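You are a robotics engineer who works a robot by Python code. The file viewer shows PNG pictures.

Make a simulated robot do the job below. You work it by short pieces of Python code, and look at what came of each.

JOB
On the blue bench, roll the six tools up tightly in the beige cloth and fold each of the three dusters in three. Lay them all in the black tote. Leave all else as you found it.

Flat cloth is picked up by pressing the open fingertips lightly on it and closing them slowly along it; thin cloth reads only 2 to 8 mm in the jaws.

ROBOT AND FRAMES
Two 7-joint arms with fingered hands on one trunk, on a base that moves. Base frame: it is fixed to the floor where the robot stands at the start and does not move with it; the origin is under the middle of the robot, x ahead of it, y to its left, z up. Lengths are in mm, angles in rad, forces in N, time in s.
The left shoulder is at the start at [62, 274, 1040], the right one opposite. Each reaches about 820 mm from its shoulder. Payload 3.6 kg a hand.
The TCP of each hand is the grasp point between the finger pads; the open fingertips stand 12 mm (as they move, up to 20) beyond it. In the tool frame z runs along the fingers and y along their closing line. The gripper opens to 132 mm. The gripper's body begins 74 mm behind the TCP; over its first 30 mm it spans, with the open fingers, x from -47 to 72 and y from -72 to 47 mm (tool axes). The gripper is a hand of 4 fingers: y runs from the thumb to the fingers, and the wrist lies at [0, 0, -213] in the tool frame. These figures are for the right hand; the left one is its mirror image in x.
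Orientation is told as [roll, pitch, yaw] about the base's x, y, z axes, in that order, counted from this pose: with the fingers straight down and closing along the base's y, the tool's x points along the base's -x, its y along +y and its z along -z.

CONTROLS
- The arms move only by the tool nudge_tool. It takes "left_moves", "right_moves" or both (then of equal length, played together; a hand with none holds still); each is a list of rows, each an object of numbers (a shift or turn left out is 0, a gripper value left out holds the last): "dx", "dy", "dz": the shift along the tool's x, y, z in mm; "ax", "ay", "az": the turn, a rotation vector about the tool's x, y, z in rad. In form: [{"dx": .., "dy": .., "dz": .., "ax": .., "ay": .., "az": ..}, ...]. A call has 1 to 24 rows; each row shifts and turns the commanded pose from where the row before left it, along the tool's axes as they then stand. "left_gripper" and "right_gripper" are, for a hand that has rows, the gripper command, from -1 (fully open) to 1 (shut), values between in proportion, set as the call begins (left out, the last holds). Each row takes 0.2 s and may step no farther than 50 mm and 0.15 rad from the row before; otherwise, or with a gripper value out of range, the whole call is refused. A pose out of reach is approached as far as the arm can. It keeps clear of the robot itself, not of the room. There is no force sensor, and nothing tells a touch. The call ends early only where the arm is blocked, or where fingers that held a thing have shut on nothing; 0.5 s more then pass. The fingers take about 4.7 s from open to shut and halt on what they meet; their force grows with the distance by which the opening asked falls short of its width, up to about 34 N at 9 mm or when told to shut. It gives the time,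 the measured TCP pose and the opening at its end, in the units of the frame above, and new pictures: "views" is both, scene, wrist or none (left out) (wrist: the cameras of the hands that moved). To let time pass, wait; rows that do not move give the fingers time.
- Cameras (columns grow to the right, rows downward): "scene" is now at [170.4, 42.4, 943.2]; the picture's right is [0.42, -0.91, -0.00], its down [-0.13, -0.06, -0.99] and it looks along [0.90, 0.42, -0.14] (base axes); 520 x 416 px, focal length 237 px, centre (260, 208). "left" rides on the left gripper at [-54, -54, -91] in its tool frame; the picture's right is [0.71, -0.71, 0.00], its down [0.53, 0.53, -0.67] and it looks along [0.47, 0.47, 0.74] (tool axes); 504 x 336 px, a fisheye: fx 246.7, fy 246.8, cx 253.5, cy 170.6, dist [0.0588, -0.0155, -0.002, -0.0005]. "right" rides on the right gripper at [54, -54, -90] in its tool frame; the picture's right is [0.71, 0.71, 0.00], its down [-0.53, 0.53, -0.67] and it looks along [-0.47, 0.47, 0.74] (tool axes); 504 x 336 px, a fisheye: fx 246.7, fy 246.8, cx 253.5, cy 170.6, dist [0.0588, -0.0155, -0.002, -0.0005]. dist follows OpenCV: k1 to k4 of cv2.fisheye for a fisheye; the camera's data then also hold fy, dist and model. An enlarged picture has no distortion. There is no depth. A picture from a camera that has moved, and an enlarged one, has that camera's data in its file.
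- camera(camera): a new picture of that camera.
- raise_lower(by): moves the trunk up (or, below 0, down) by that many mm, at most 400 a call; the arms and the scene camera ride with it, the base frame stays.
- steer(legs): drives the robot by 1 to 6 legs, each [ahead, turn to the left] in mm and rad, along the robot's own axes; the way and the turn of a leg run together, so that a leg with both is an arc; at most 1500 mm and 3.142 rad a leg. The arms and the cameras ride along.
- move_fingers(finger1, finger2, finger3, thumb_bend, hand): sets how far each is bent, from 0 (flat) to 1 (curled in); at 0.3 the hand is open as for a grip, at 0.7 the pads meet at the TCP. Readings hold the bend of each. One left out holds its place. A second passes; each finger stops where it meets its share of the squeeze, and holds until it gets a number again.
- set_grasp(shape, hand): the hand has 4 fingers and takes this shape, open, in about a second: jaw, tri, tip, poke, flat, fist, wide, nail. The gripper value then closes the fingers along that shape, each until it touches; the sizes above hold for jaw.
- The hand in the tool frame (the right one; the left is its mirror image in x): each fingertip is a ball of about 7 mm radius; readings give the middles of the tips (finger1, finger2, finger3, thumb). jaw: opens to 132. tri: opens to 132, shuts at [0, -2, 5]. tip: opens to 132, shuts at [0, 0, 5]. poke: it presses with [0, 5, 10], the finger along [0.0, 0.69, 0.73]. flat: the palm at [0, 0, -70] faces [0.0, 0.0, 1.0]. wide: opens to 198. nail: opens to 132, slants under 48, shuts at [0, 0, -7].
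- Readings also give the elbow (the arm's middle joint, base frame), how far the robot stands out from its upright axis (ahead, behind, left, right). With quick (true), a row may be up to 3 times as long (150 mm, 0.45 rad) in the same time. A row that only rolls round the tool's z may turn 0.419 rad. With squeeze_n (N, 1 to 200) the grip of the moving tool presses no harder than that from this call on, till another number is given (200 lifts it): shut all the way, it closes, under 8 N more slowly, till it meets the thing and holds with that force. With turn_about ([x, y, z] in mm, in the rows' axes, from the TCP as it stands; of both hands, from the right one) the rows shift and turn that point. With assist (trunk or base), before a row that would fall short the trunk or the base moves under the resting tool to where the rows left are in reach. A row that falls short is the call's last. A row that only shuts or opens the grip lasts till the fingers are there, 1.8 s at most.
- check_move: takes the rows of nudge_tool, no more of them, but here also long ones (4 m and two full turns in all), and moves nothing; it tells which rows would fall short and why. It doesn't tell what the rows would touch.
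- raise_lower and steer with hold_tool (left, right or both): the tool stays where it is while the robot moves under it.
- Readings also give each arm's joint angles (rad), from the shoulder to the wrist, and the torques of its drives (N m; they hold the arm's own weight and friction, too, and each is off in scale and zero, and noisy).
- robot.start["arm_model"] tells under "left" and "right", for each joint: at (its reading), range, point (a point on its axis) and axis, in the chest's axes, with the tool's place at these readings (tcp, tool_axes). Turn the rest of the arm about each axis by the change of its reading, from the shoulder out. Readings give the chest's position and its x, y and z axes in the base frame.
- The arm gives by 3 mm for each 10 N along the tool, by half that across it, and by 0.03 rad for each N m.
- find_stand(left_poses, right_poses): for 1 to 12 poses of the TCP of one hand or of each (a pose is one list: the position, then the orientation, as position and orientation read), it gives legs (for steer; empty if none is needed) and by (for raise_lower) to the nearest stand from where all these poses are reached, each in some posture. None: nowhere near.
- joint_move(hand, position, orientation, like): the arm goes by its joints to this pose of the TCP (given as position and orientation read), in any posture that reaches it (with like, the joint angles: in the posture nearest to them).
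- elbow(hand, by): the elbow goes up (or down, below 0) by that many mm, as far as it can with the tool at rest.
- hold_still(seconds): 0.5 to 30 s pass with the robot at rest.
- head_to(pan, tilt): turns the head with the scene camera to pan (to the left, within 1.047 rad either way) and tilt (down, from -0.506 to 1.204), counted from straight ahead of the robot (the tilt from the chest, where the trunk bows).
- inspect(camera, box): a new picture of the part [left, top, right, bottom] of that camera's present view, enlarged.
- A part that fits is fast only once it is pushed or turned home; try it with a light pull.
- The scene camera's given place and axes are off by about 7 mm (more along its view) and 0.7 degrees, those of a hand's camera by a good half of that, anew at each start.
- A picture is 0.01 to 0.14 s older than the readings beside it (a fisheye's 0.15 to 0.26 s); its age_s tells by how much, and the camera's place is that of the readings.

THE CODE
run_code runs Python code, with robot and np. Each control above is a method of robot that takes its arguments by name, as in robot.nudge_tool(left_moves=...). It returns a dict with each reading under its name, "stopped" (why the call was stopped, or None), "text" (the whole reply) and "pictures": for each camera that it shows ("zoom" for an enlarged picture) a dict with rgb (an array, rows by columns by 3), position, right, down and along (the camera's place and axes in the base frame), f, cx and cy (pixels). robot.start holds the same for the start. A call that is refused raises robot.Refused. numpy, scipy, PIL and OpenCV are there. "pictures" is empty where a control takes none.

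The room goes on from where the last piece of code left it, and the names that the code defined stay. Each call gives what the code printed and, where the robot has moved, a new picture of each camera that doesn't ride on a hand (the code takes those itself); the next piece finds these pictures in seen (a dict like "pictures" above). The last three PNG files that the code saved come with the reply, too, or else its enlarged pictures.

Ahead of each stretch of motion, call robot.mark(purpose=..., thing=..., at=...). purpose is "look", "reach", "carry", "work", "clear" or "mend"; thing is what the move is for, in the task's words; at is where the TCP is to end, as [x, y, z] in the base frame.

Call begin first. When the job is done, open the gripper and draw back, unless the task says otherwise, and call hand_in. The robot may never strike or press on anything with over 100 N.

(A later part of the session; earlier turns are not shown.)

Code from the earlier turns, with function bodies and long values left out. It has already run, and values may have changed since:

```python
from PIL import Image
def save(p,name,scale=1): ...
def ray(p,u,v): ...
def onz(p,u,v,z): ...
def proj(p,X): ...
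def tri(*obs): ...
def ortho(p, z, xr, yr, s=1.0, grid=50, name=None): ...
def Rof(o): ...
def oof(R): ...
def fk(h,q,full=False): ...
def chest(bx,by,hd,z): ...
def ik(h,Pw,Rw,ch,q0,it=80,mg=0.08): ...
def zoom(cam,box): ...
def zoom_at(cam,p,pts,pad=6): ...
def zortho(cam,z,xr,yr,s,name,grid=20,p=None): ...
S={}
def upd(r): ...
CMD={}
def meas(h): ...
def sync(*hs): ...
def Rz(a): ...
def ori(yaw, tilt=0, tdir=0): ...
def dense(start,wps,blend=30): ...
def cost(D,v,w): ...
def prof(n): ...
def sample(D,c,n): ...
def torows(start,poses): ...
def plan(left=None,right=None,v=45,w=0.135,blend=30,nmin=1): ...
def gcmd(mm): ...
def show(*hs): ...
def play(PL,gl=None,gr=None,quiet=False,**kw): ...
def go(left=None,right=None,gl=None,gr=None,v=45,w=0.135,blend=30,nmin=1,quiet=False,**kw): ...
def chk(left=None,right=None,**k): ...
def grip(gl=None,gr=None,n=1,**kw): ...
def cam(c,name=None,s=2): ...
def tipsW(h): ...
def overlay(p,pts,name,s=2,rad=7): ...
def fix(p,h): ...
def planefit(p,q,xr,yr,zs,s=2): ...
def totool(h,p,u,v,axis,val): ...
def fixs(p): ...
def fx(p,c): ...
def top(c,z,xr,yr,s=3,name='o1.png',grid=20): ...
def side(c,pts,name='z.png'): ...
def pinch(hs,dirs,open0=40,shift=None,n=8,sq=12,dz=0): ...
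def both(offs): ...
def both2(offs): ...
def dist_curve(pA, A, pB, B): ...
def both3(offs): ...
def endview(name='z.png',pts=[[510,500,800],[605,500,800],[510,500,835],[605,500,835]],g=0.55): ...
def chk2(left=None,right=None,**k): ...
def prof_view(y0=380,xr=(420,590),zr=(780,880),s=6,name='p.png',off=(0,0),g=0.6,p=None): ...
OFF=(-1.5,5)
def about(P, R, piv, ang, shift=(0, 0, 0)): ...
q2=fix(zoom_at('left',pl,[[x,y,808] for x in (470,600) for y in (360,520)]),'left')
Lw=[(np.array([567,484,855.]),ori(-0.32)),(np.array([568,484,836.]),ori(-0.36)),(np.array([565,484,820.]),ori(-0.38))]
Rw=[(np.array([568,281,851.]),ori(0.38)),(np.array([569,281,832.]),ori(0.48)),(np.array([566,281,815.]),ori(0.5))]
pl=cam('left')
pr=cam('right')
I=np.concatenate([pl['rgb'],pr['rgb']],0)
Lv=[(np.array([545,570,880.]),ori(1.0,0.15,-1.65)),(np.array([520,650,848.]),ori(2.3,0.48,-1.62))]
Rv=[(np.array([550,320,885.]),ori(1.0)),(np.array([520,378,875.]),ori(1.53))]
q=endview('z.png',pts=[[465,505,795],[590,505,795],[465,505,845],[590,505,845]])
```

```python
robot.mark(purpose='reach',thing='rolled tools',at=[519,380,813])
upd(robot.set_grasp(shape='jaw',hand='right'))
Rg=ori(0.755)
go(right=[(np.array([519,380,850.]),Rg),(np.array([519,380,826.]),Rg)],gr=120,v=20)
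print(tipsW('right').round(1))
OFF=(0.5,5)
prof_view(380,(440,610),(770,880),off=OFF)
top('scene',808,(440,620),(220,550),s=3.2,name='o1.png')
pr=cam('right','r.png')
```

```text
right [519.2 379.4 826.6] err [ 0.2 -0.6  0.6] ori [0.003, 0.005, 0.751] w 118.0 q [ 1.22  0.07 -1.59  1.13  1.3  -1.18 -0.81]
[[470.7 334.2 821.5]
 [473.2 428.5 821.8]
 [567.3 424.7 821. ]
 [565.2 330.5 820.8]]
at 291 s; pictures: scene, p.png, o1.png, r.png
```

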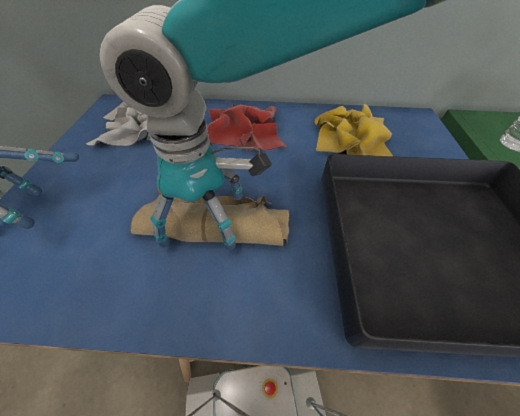

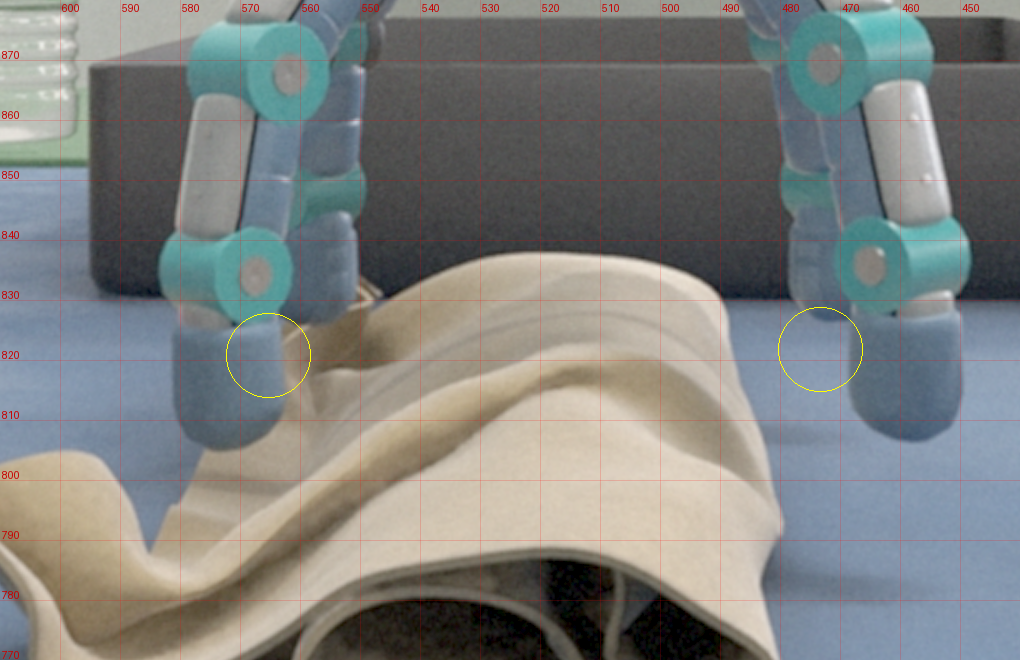

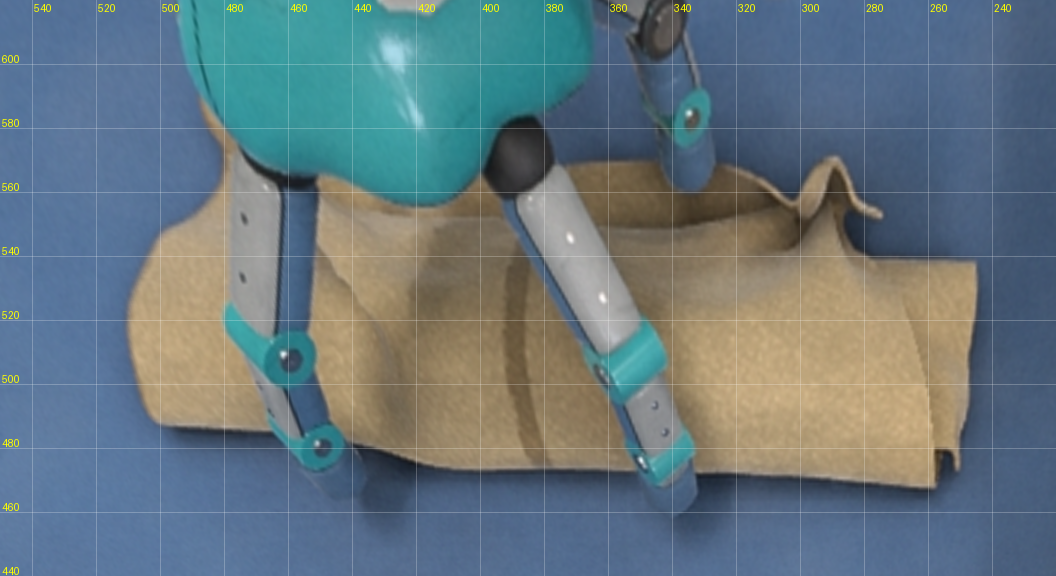

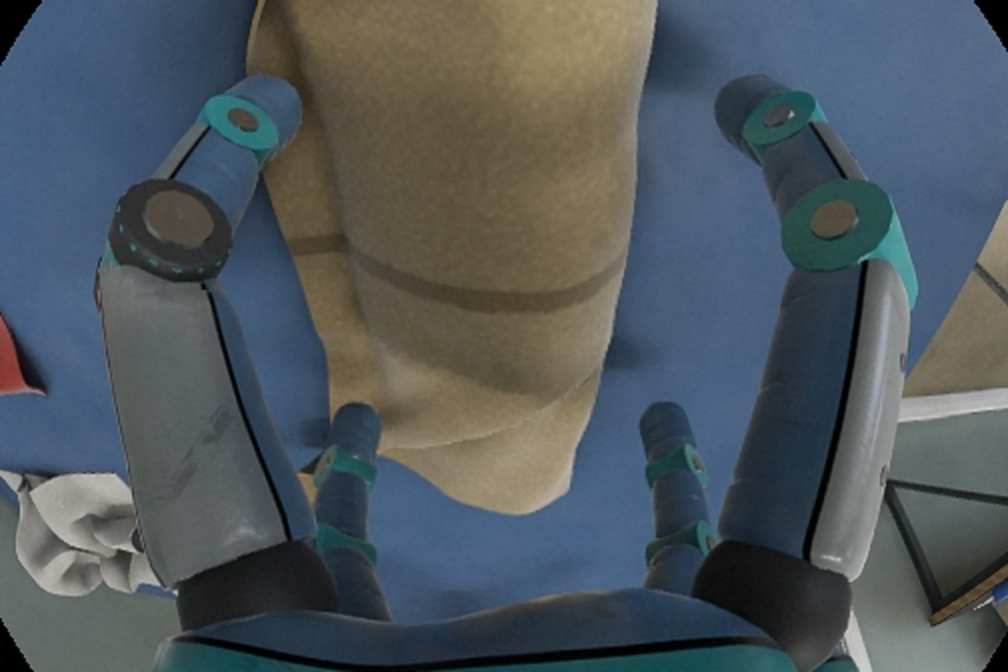

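```python
go(right=[(np.array([519.5,380,812.]),Rg)],v=8)
robot.mark(purpose='work',thing='rolled tools',at=[519,380,812])
grip(gr=40,n=2,squeeze_n=14)
print(S['right_bend'],tipsW('right').round(1))
prof_view(380,(440,610),(770,880),off=OFF)
top('scene',808,(440,620),(220,550),s=3.2,name='o1.png')
pr=cam('right','r.png')
```

```text
right [519.3 379.2 812.5] err [-0.2 -0.8  0.5] ori [0.002, 0.004, 0.752] w 118.0 q [ 1.19  0.05 -1.6   1.08  1.29 -1.16 -0.83]
right [519.3 380.8 816. ] err [-0.2  0.8  4. ] ori [0.005, 0.0, 0.753] w 46.8 q [ 1.2   0.05 -1.6   1.09  1.29 -1.16 -0.83]
[0.63, 0.64, 0.64, 0.55] [[503.2 366.  815.6]
 [506.1 395.2 815.5]
 [533.2 393.7 815. ]
 [536.8 361.4 813.7]]
at 295 s; pictures: scene, p.png, o1.png, r.png
```

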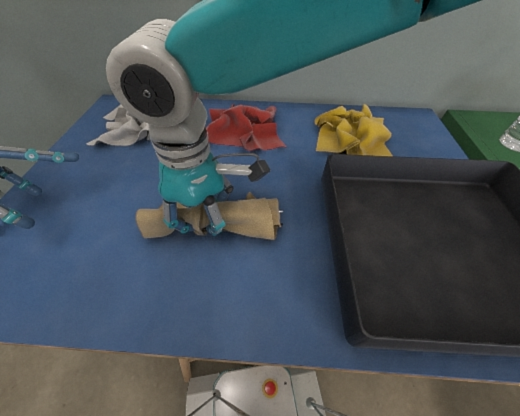

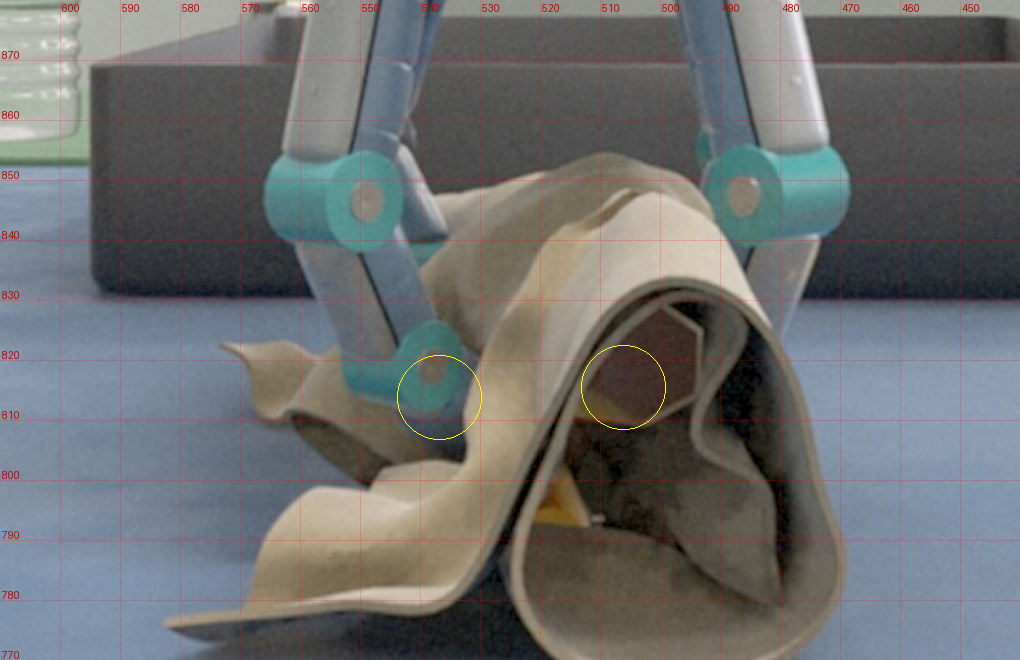

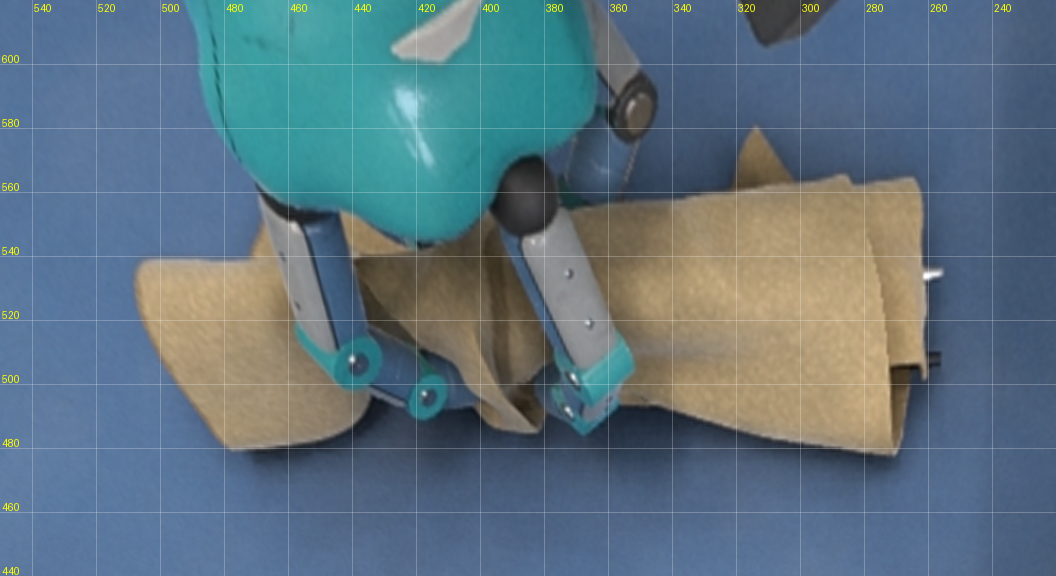

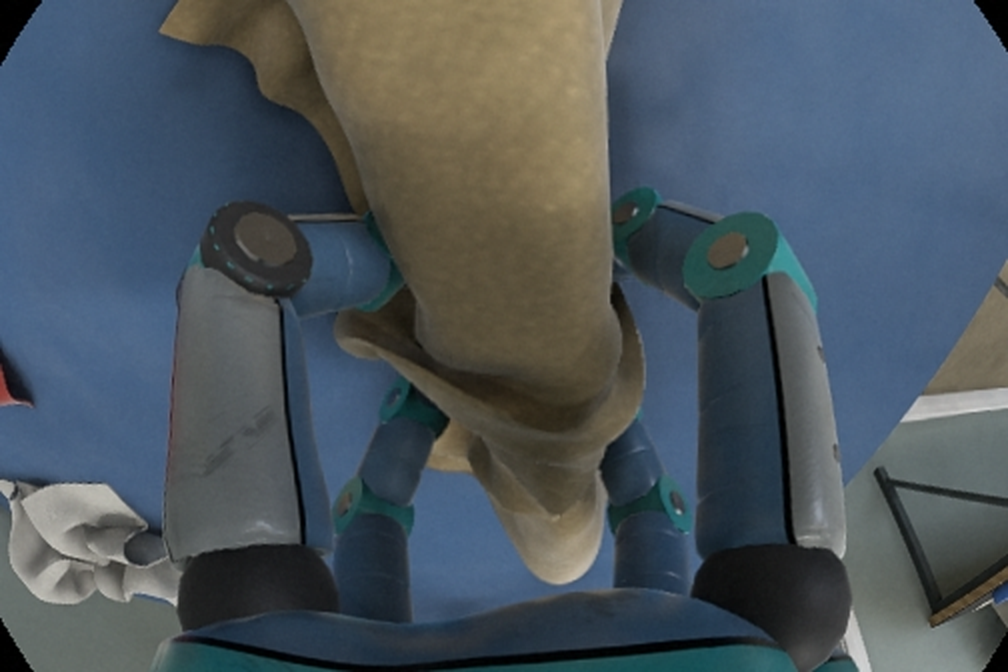

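```python
robot.mark(purpose='work',thing='rolled tools',at=[500,380,845])
go(right=[(np.array([516,380,826.]),Rg),(np.array([500,380,846.]),Rg)],v=7,blend=8)
print(S['right_bend'],tipsW('right').round(1))
prof_view(400,(420,600),(760,900),off=OFF)
q3=side('scene',[[x,y,830] for x in (440,570) for y in (240,520)],'z.png')
pr=cam('right','r.png')
```

```text
right [500.  380.3 847.4] err [0.  0.3 1.4] ori [0.009, 0.0, 0.75] w 34.6 q [ 1.25  0.11 -1.59  1.26  1.29 -1.21 -0.7 ]
[0.59, 0.62, 0.62, 0.57] [[481.5 363.4 841. ]
 [486.9 394.9 842.1]
 [514.4 393.9 840.9]
 [518.6 359.7 842. ]]
at 297 s; pictures: scene, p.png, z.png, r.png
```

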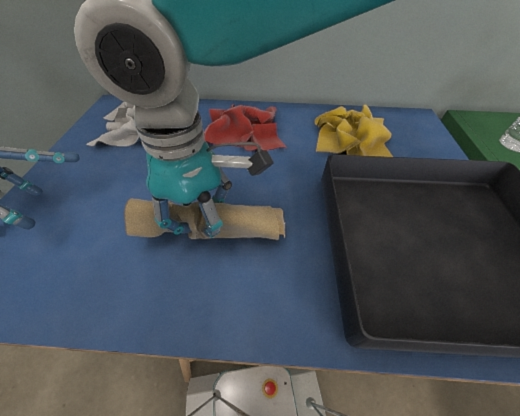

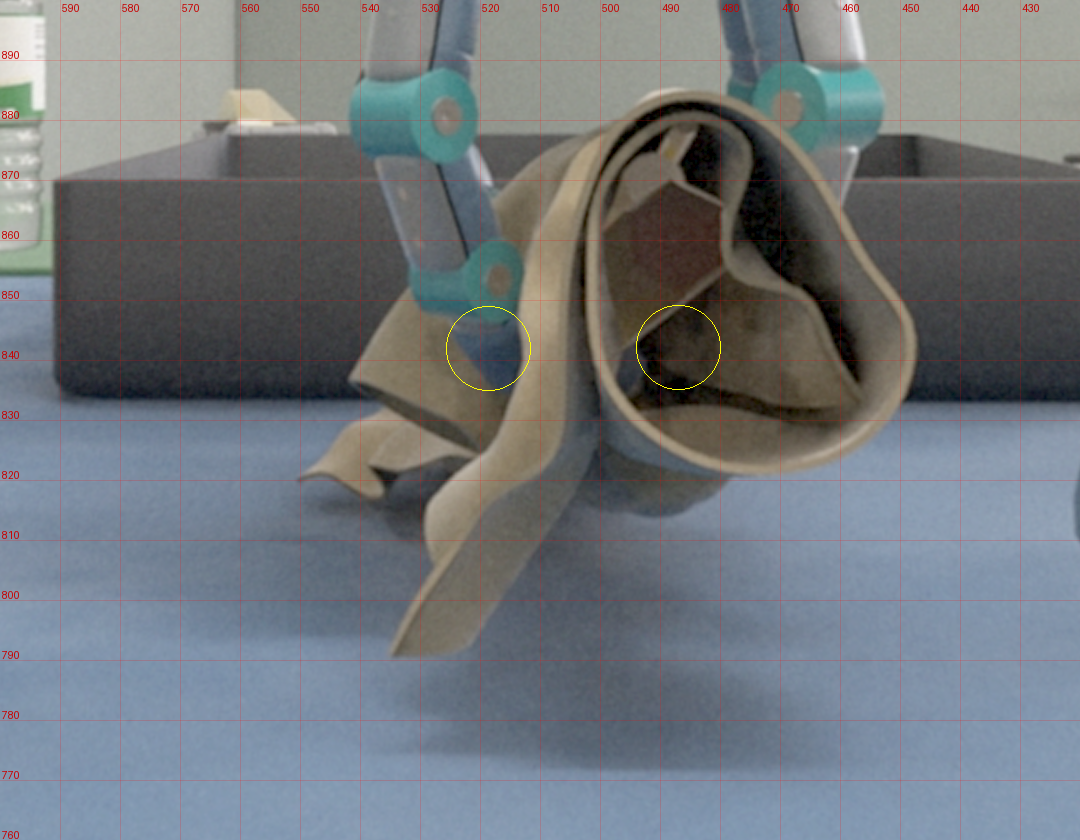

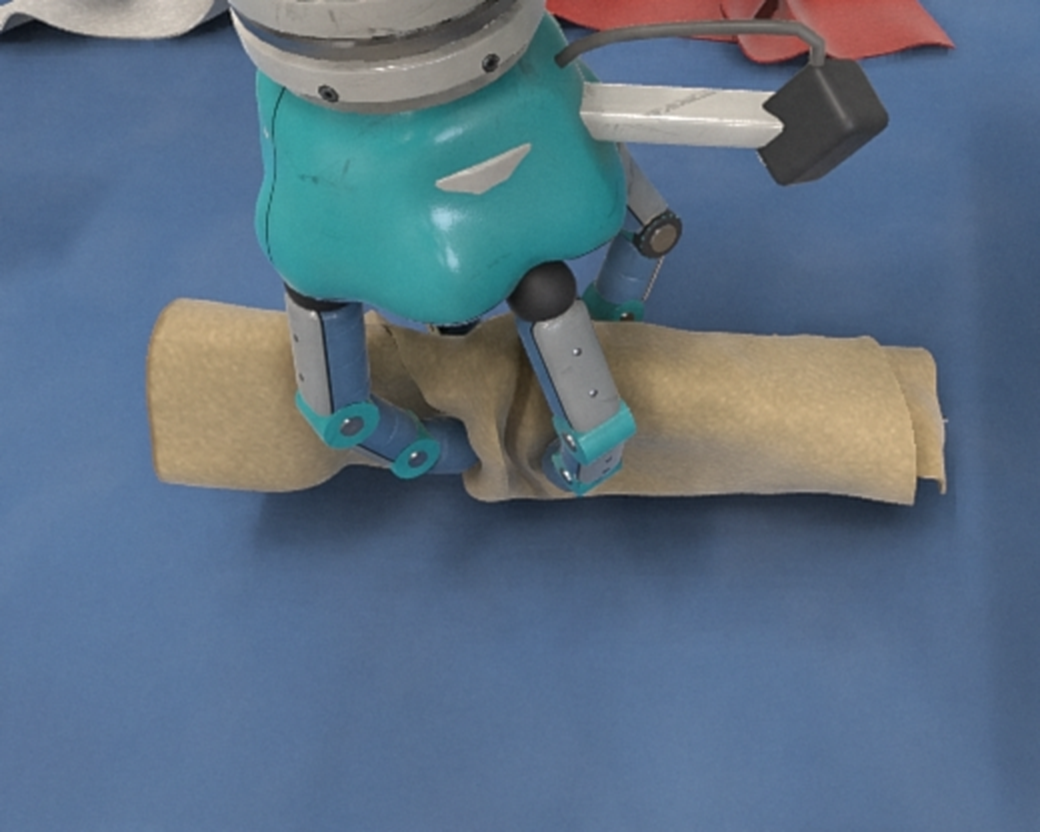

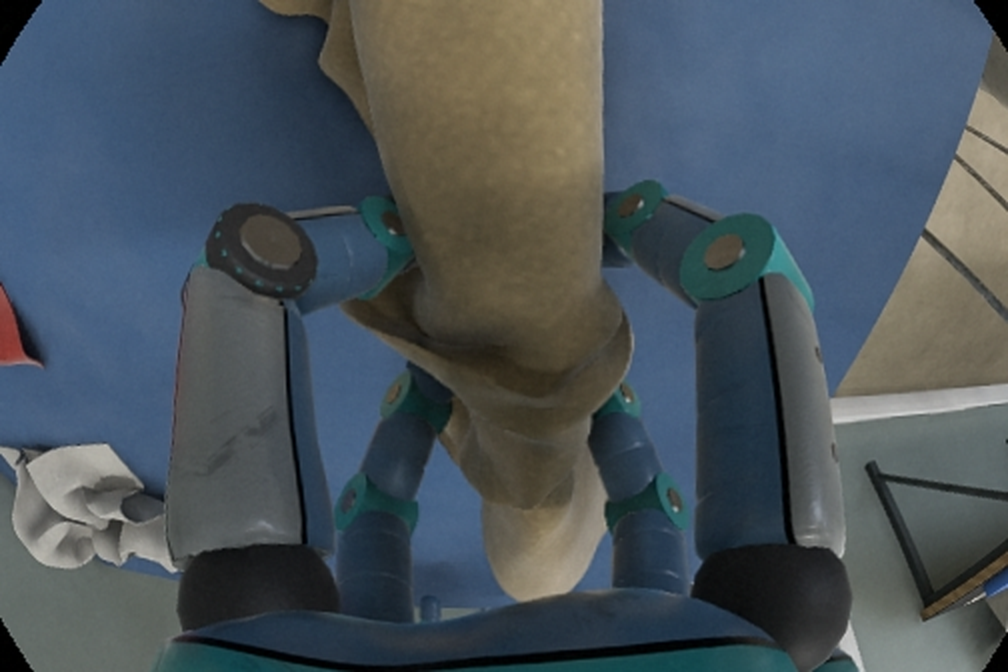

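```python
def rg(t,yaw=0.755): return ori(yaw,t,-0.03)
go(right=[(np.array([470,380,858.]),rg(-0.3)),(np.array([445,380,858.]),rg(-0.6))],v=12,w=0.07,blend=15)
print(S['right_bend'],tipsW('right').round(1))
prof_view(400,(380,560),(760,910),off=OFF)
q3=side('scene',[[x,y,830] for x in (400,520) for y in (240,520)],'z.png')
pr=cam('right','r.png')
```

```text
right [445.3 380.6 859.6] err [0.3 0.6 1.6] ori [0.456, 0.412, 0.845] w 34.6 q [ 1.11  0.02 -1.37  0.9   1.74 -1.46 -1.16]
[0.59, 0.62, 0.62, 0.57] [[426.3 363.7 864.5]
 [432.2 394.6 862.7]
 [453.6 394.4 846.4]
 [457.5 360.2 844.3]]
at 300 s; pictures: scene, p.png, z.png, r.png
```

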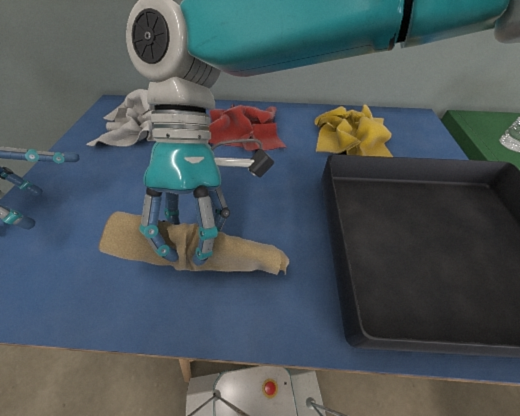

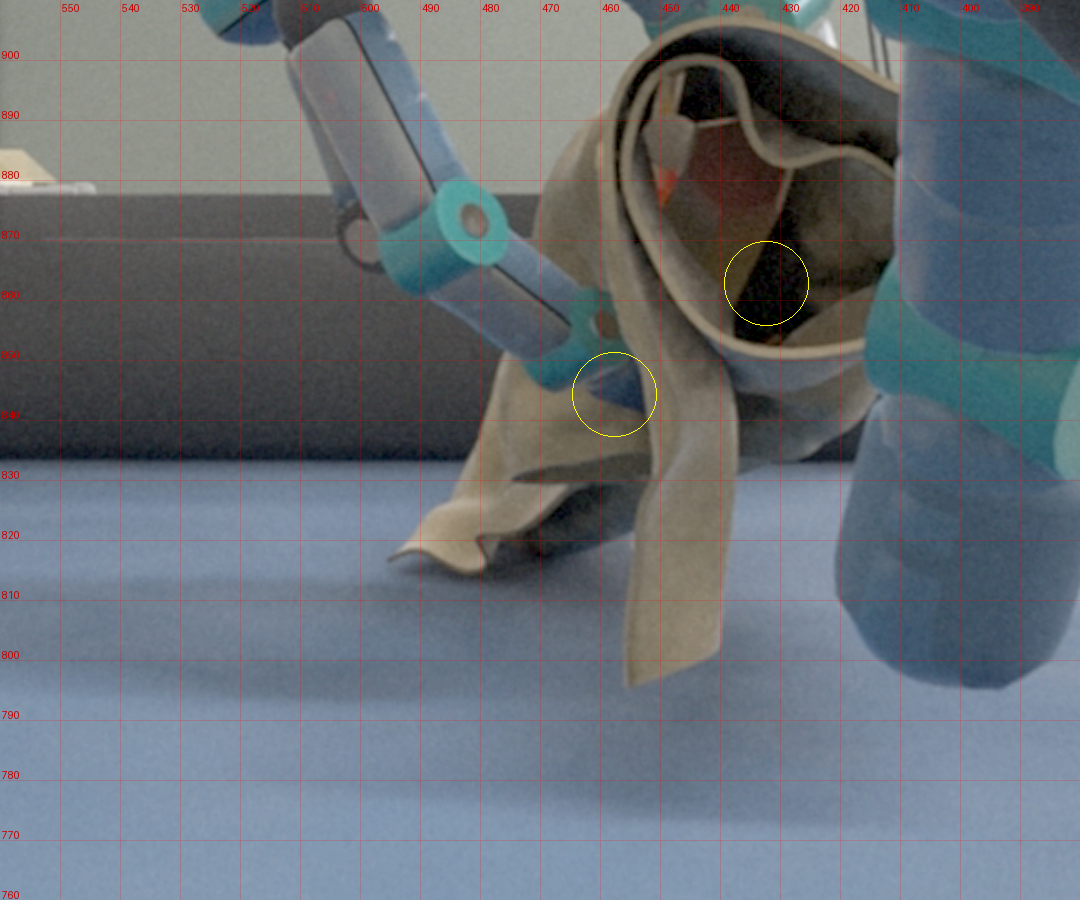

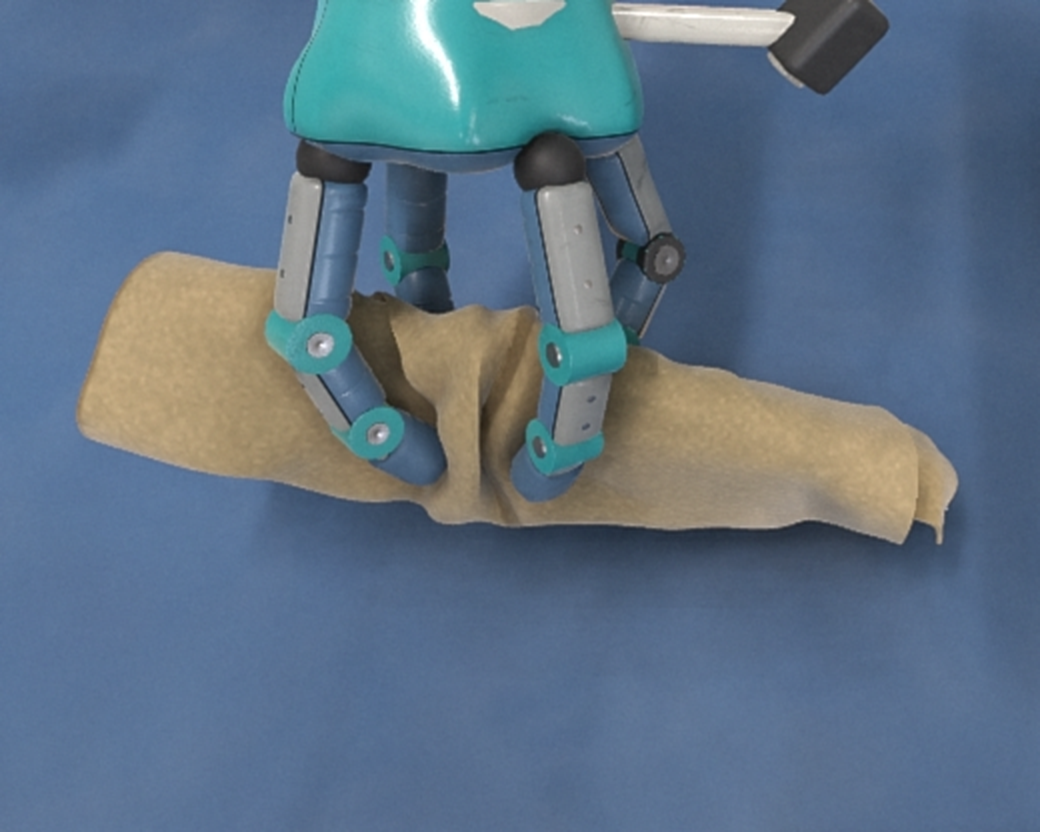

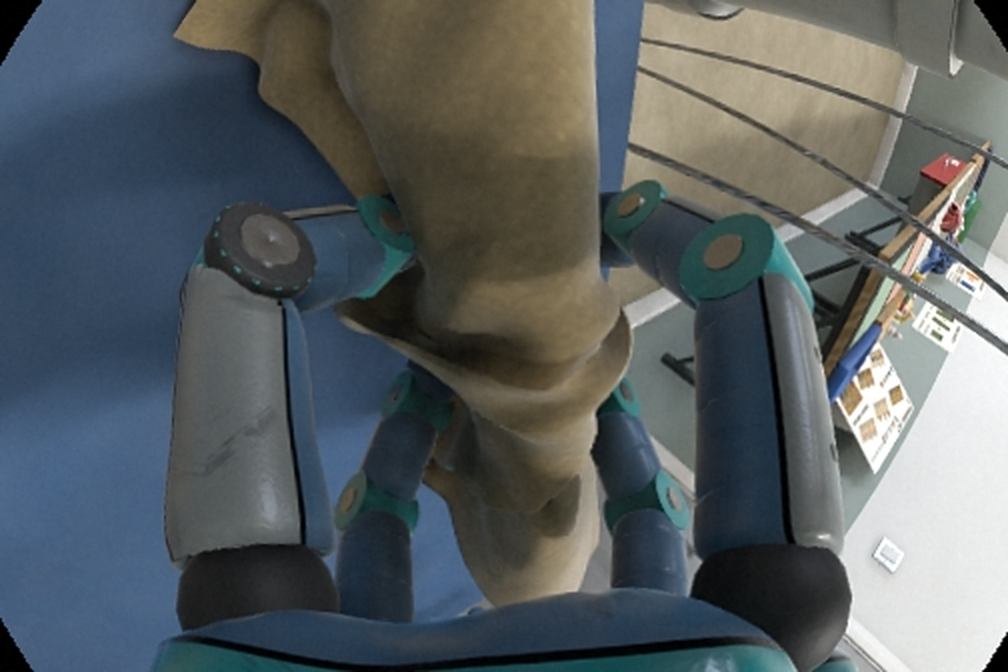

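```python
go(right=[(np.array([465,380,848.]),rg(-0.6)),(np.array([495,380,838.]),rg(-0.58)),(np.array([520,380,829.]),rg(-0.55))],v=10,w=0.07,blend=15)
print(S['right_bend'],tipsW('right').round(1))
prof_view(400,(430,610),(760,900),off=OFF)
q3=side('scene',[[x,y,820] for x in (450,580) for y in (240,520)],'z.png')
pr=cam('right','r.png')
```

```text
right [485.5 379.9 841.8] err [-34.5  -0.1  12.8] ori [0.44, 0.401, 0.84] w 34.6 q [ 1.15 -0.13 -1.35  0.49  1.74 -1.5  -1.42]
[0.59, 0.62, 0.62, 0.57] [[466.4 363.  846.3]
 [472.3 393.9 844.6]
 [494.  393.7 828.7]
 [498.  359.5 826.7]]
at 302 s; pictures: scene, p.png, z.png, r.png
```

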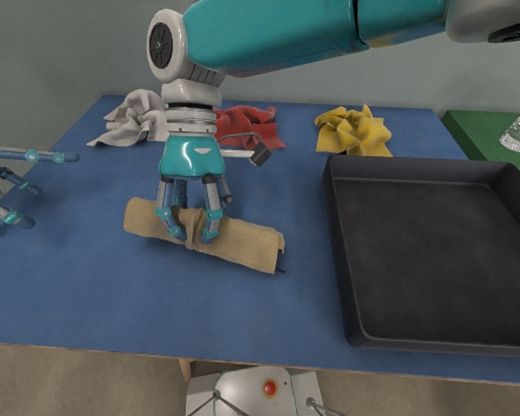

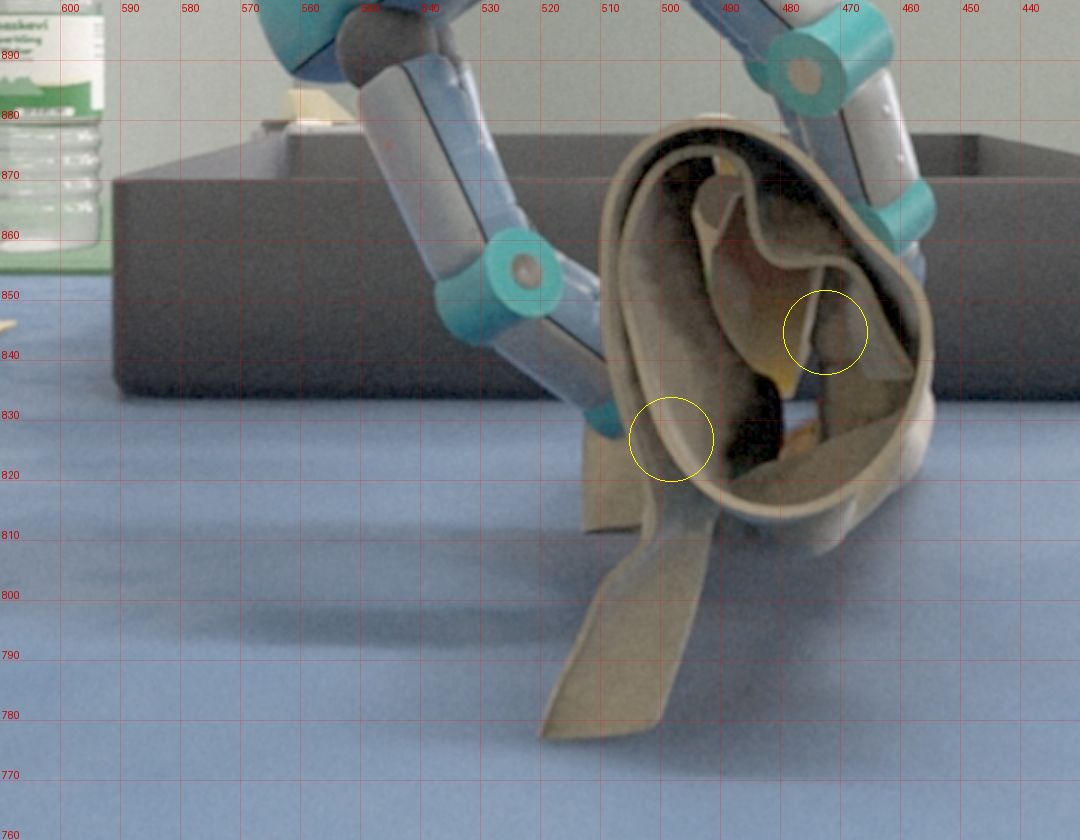

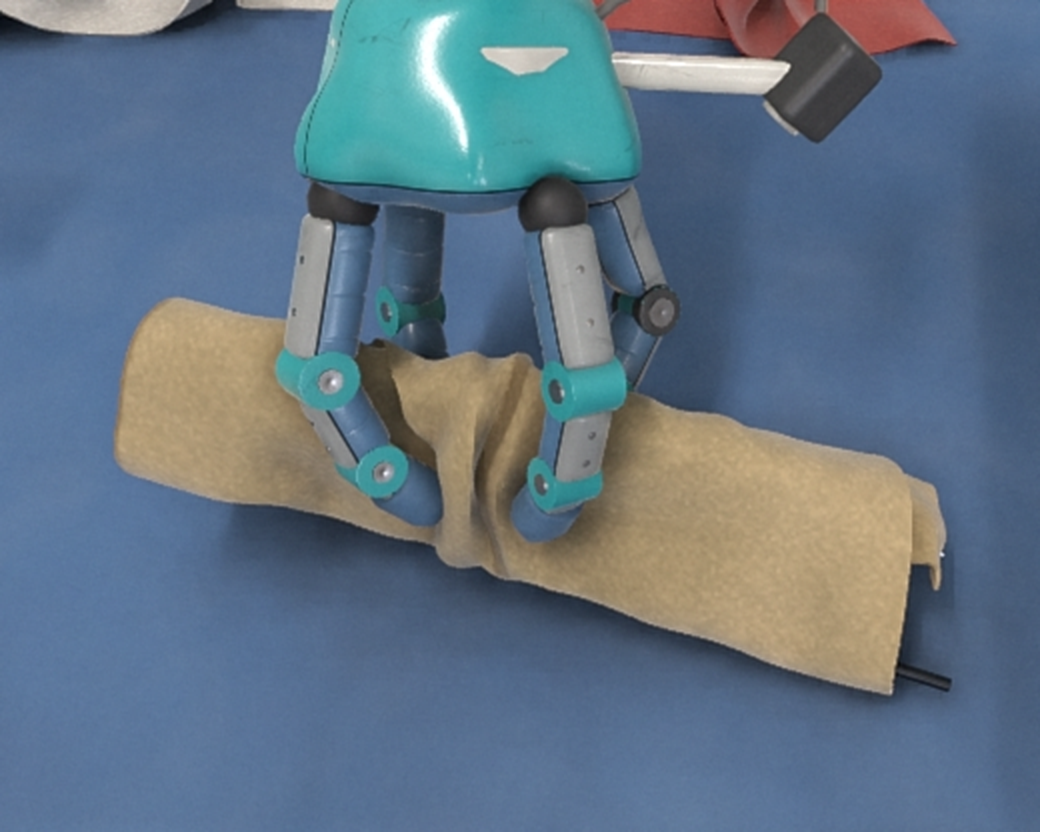

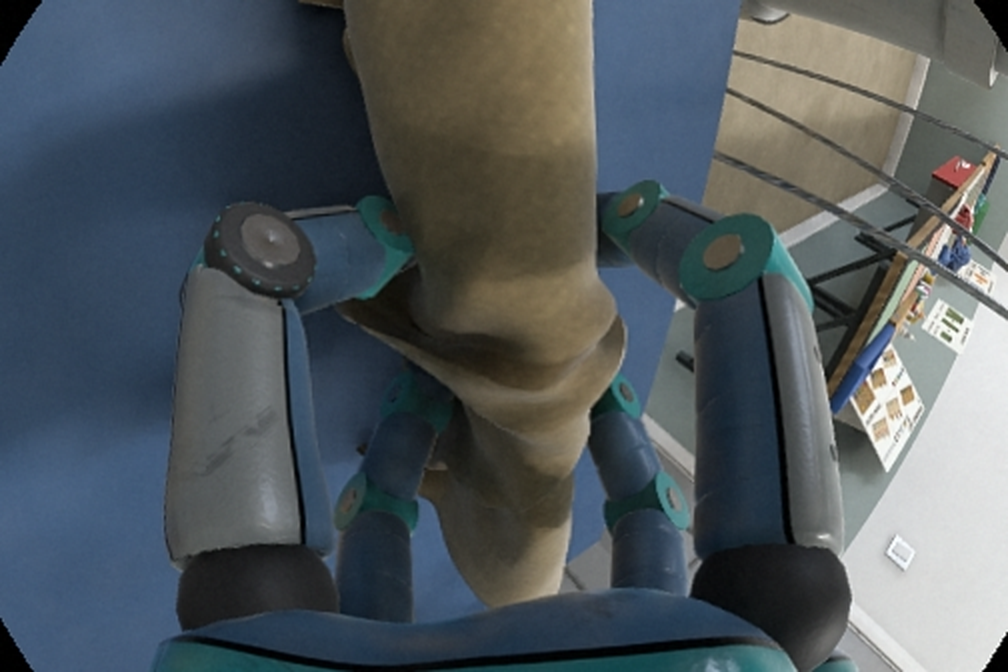

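```python
print(S['stopped']); sync('right')
for W in ([(np.array([505,380,834.]),rg(-0.48)),(np.array([528,380,826.]),rg(-0.35))],[(np.array([505,380,834.]),rg(-0.42)),(np.array([528,380,826.]),rg(-0.25))]):
    print(chk2(None,W,v=10,w=0.07,blend=15))
```

```text
None
every row is in reach
every row is in reach
at 302 s; pictures: scene
```

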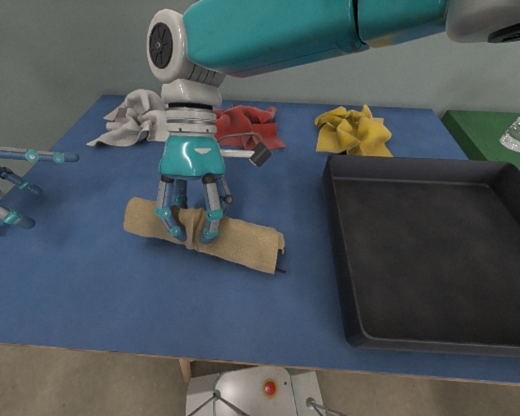

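```python
print(robot.check_move(right_moves=[{'dx':0}])['text'], tipsW('right').round(0))
_play=play
def play(PL,gl=None,gr=None,quiet=False,**kw):
    r=_play(PL,gl,gr,quiet,**kw)
    for h in PL:
        e=np.linalg.norm(meas(h)[0]-CMD[h][0])
        if e>9:
            print('SHORT',h,round(e,1),[l for l in r['text'].split('\n') if 'short' in l or 'reach' in l]); sync(h); raise RuntimeError('short')
    return r
go(right=[(np.array([505,380,834.]),rg(-0.48,0.73)),(np.array([528,380,826.]),rg(-0.35,0.73))],v=10,w=0.07,blend=15)
print(S['right_bend'],tipsW('right').round(1))
prof_view(400,(440,620),(760,900),off=OFF)
q3=side('scene',[[x,y,820] for x in (450,580) for y in (240,520)],'z.png')
pr=cam('right','r.png')
```

```text
every row is in reach
right fingertips at the last pose, as now bent (base frame): [[467.0, 363.0, 847.0], [472.0, 394.0, 846.0], [494.0, 394.0, 830.0], [498.0, 359.0, 827.0]] [[466. 363. 846.]
 [472. 394. 845.]
 [494. 394. 829.]
 [498. 360. 827.]]
right [527.8 380.6 826.6] err [-0.2  0.6  0.6] ori [0.251, 0.251, 0.766] w 34.4 q [ 1.18 -0.1  -1.4   0.54  1.61 -1.36 -1.34]
[0.59, 0.63, 0.62, 0.57] [[509.2 364.8 827. ]
 [514.6 394.8 826.1]
 [539.3 394.  815.6]
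 [543.2 359.8 815.1]]
at 303 s; pictures: scene, p.png, z.png, r.png
```

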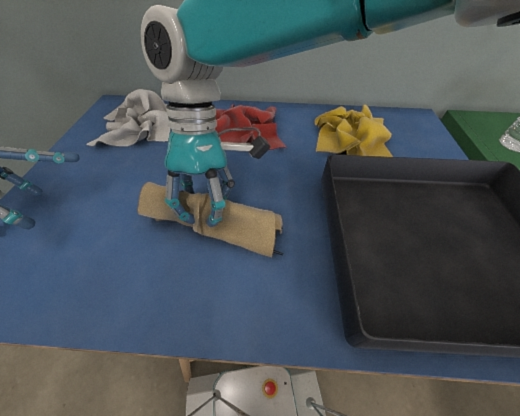

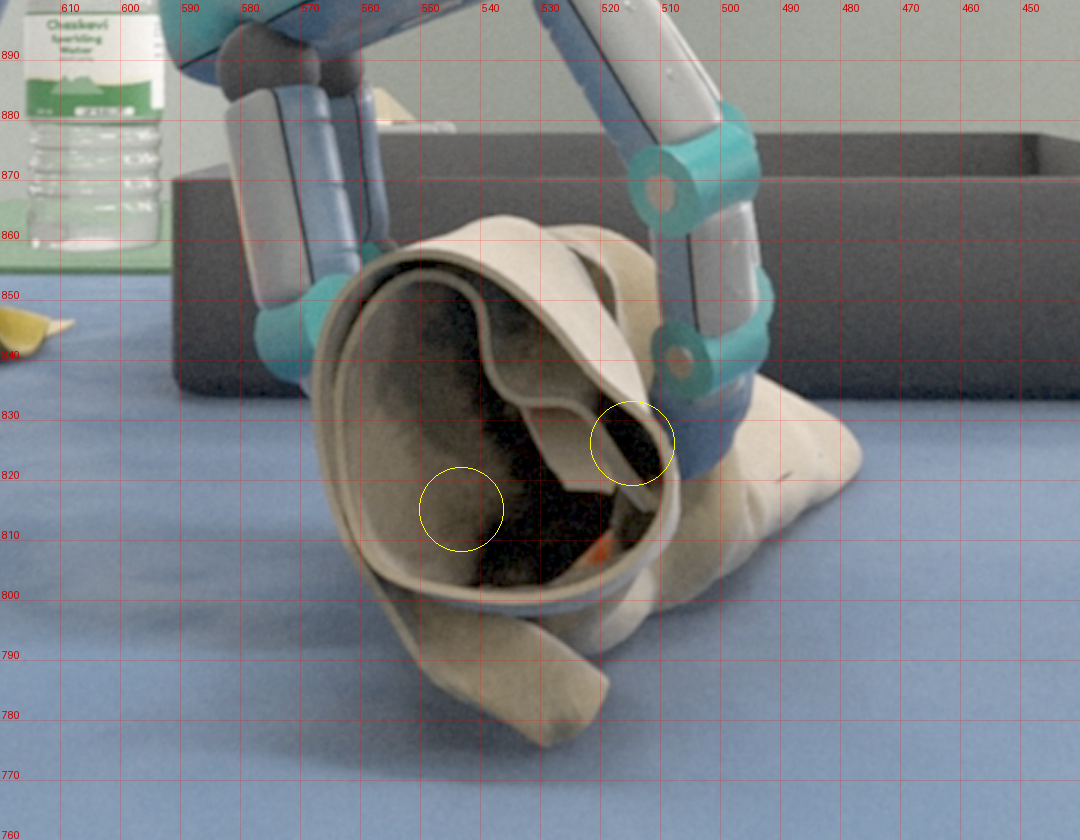

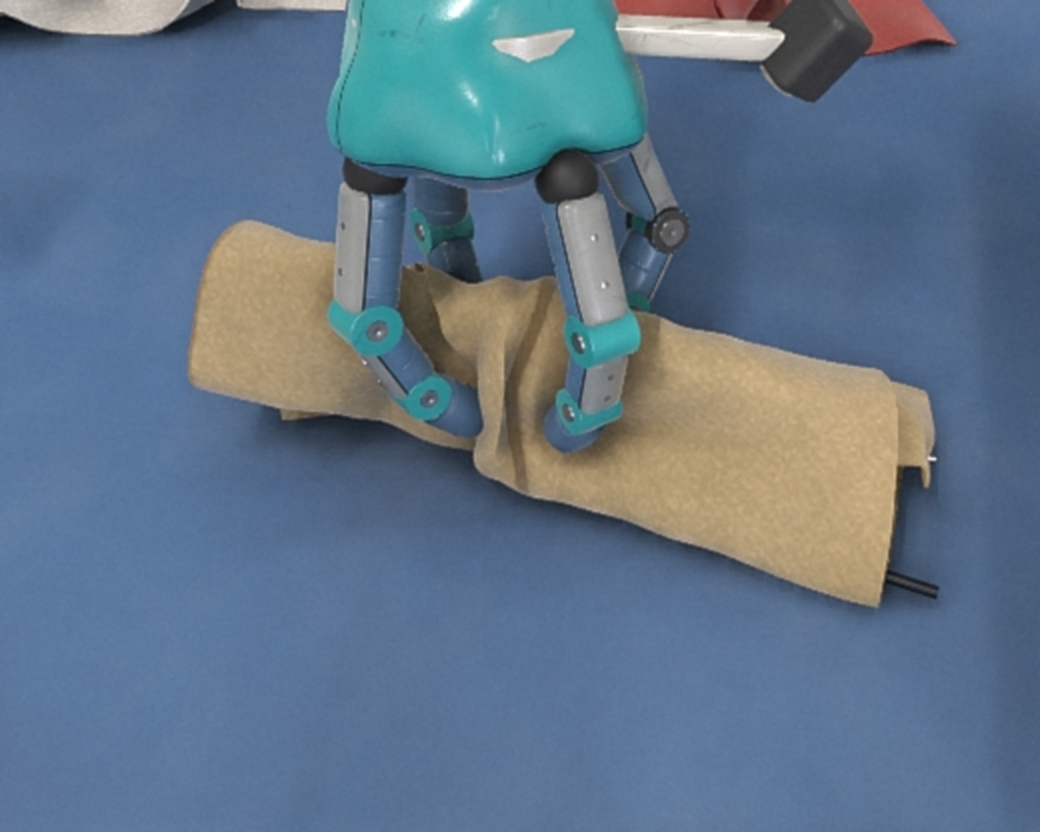

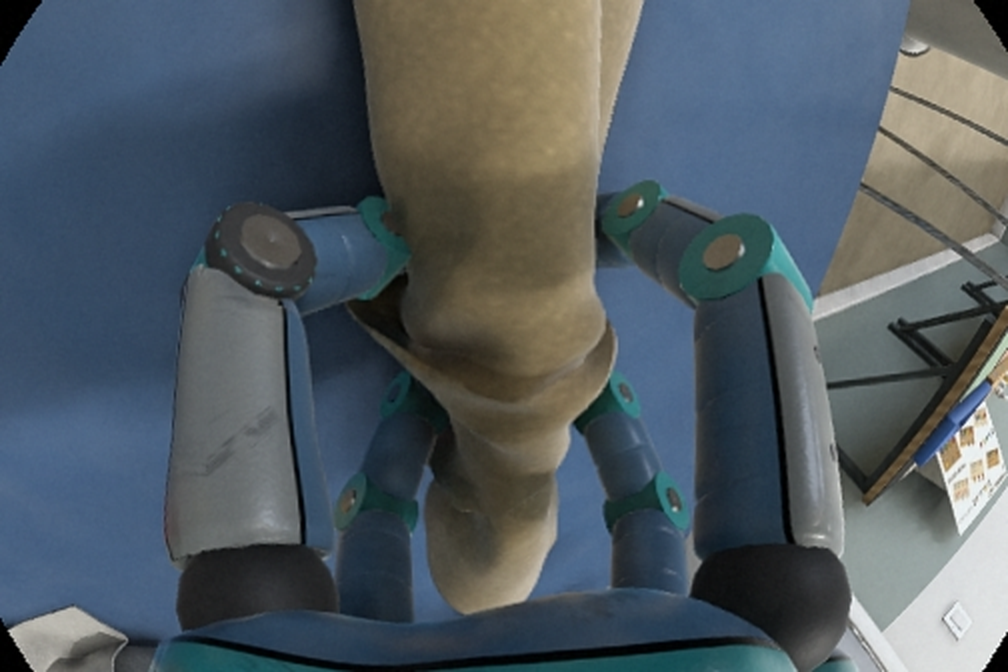

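```python
robot.mark(purpose='clear',thing='rolled tools',at=[530,380,826])
go(right=[(np.array([531,380,825.]),rg(-0.28,0.73))],gr=124,nmin=14)
print(S['right_bend'],tipsW('right').round(1))
prof_view(400,(440,620),(760,900),off=OFF)
q3=side('scene',[[x,y,820] for x in (450,580) for y in (240,520)],'z.png')
pr=cam('right','r.png')
```

```text
right [531.6 380.2 825.2] err [0.6 0.2 0.2] ori [0.199, 0.206, 0.756] w 123.6 q [ 1.2  -0.06 -1.49  0.66  1.62 -1.29 -1.25]
[0.32, 0.33, 0.33, 0.32] [[481.5 333.7 834. ]
 [486.2 430.8 833. ]
 [579.2 426.7 806.2]
 [573.7 329.9 807.1]]
at 306 s; pictures: scene, p.png, z.png, r.png
```

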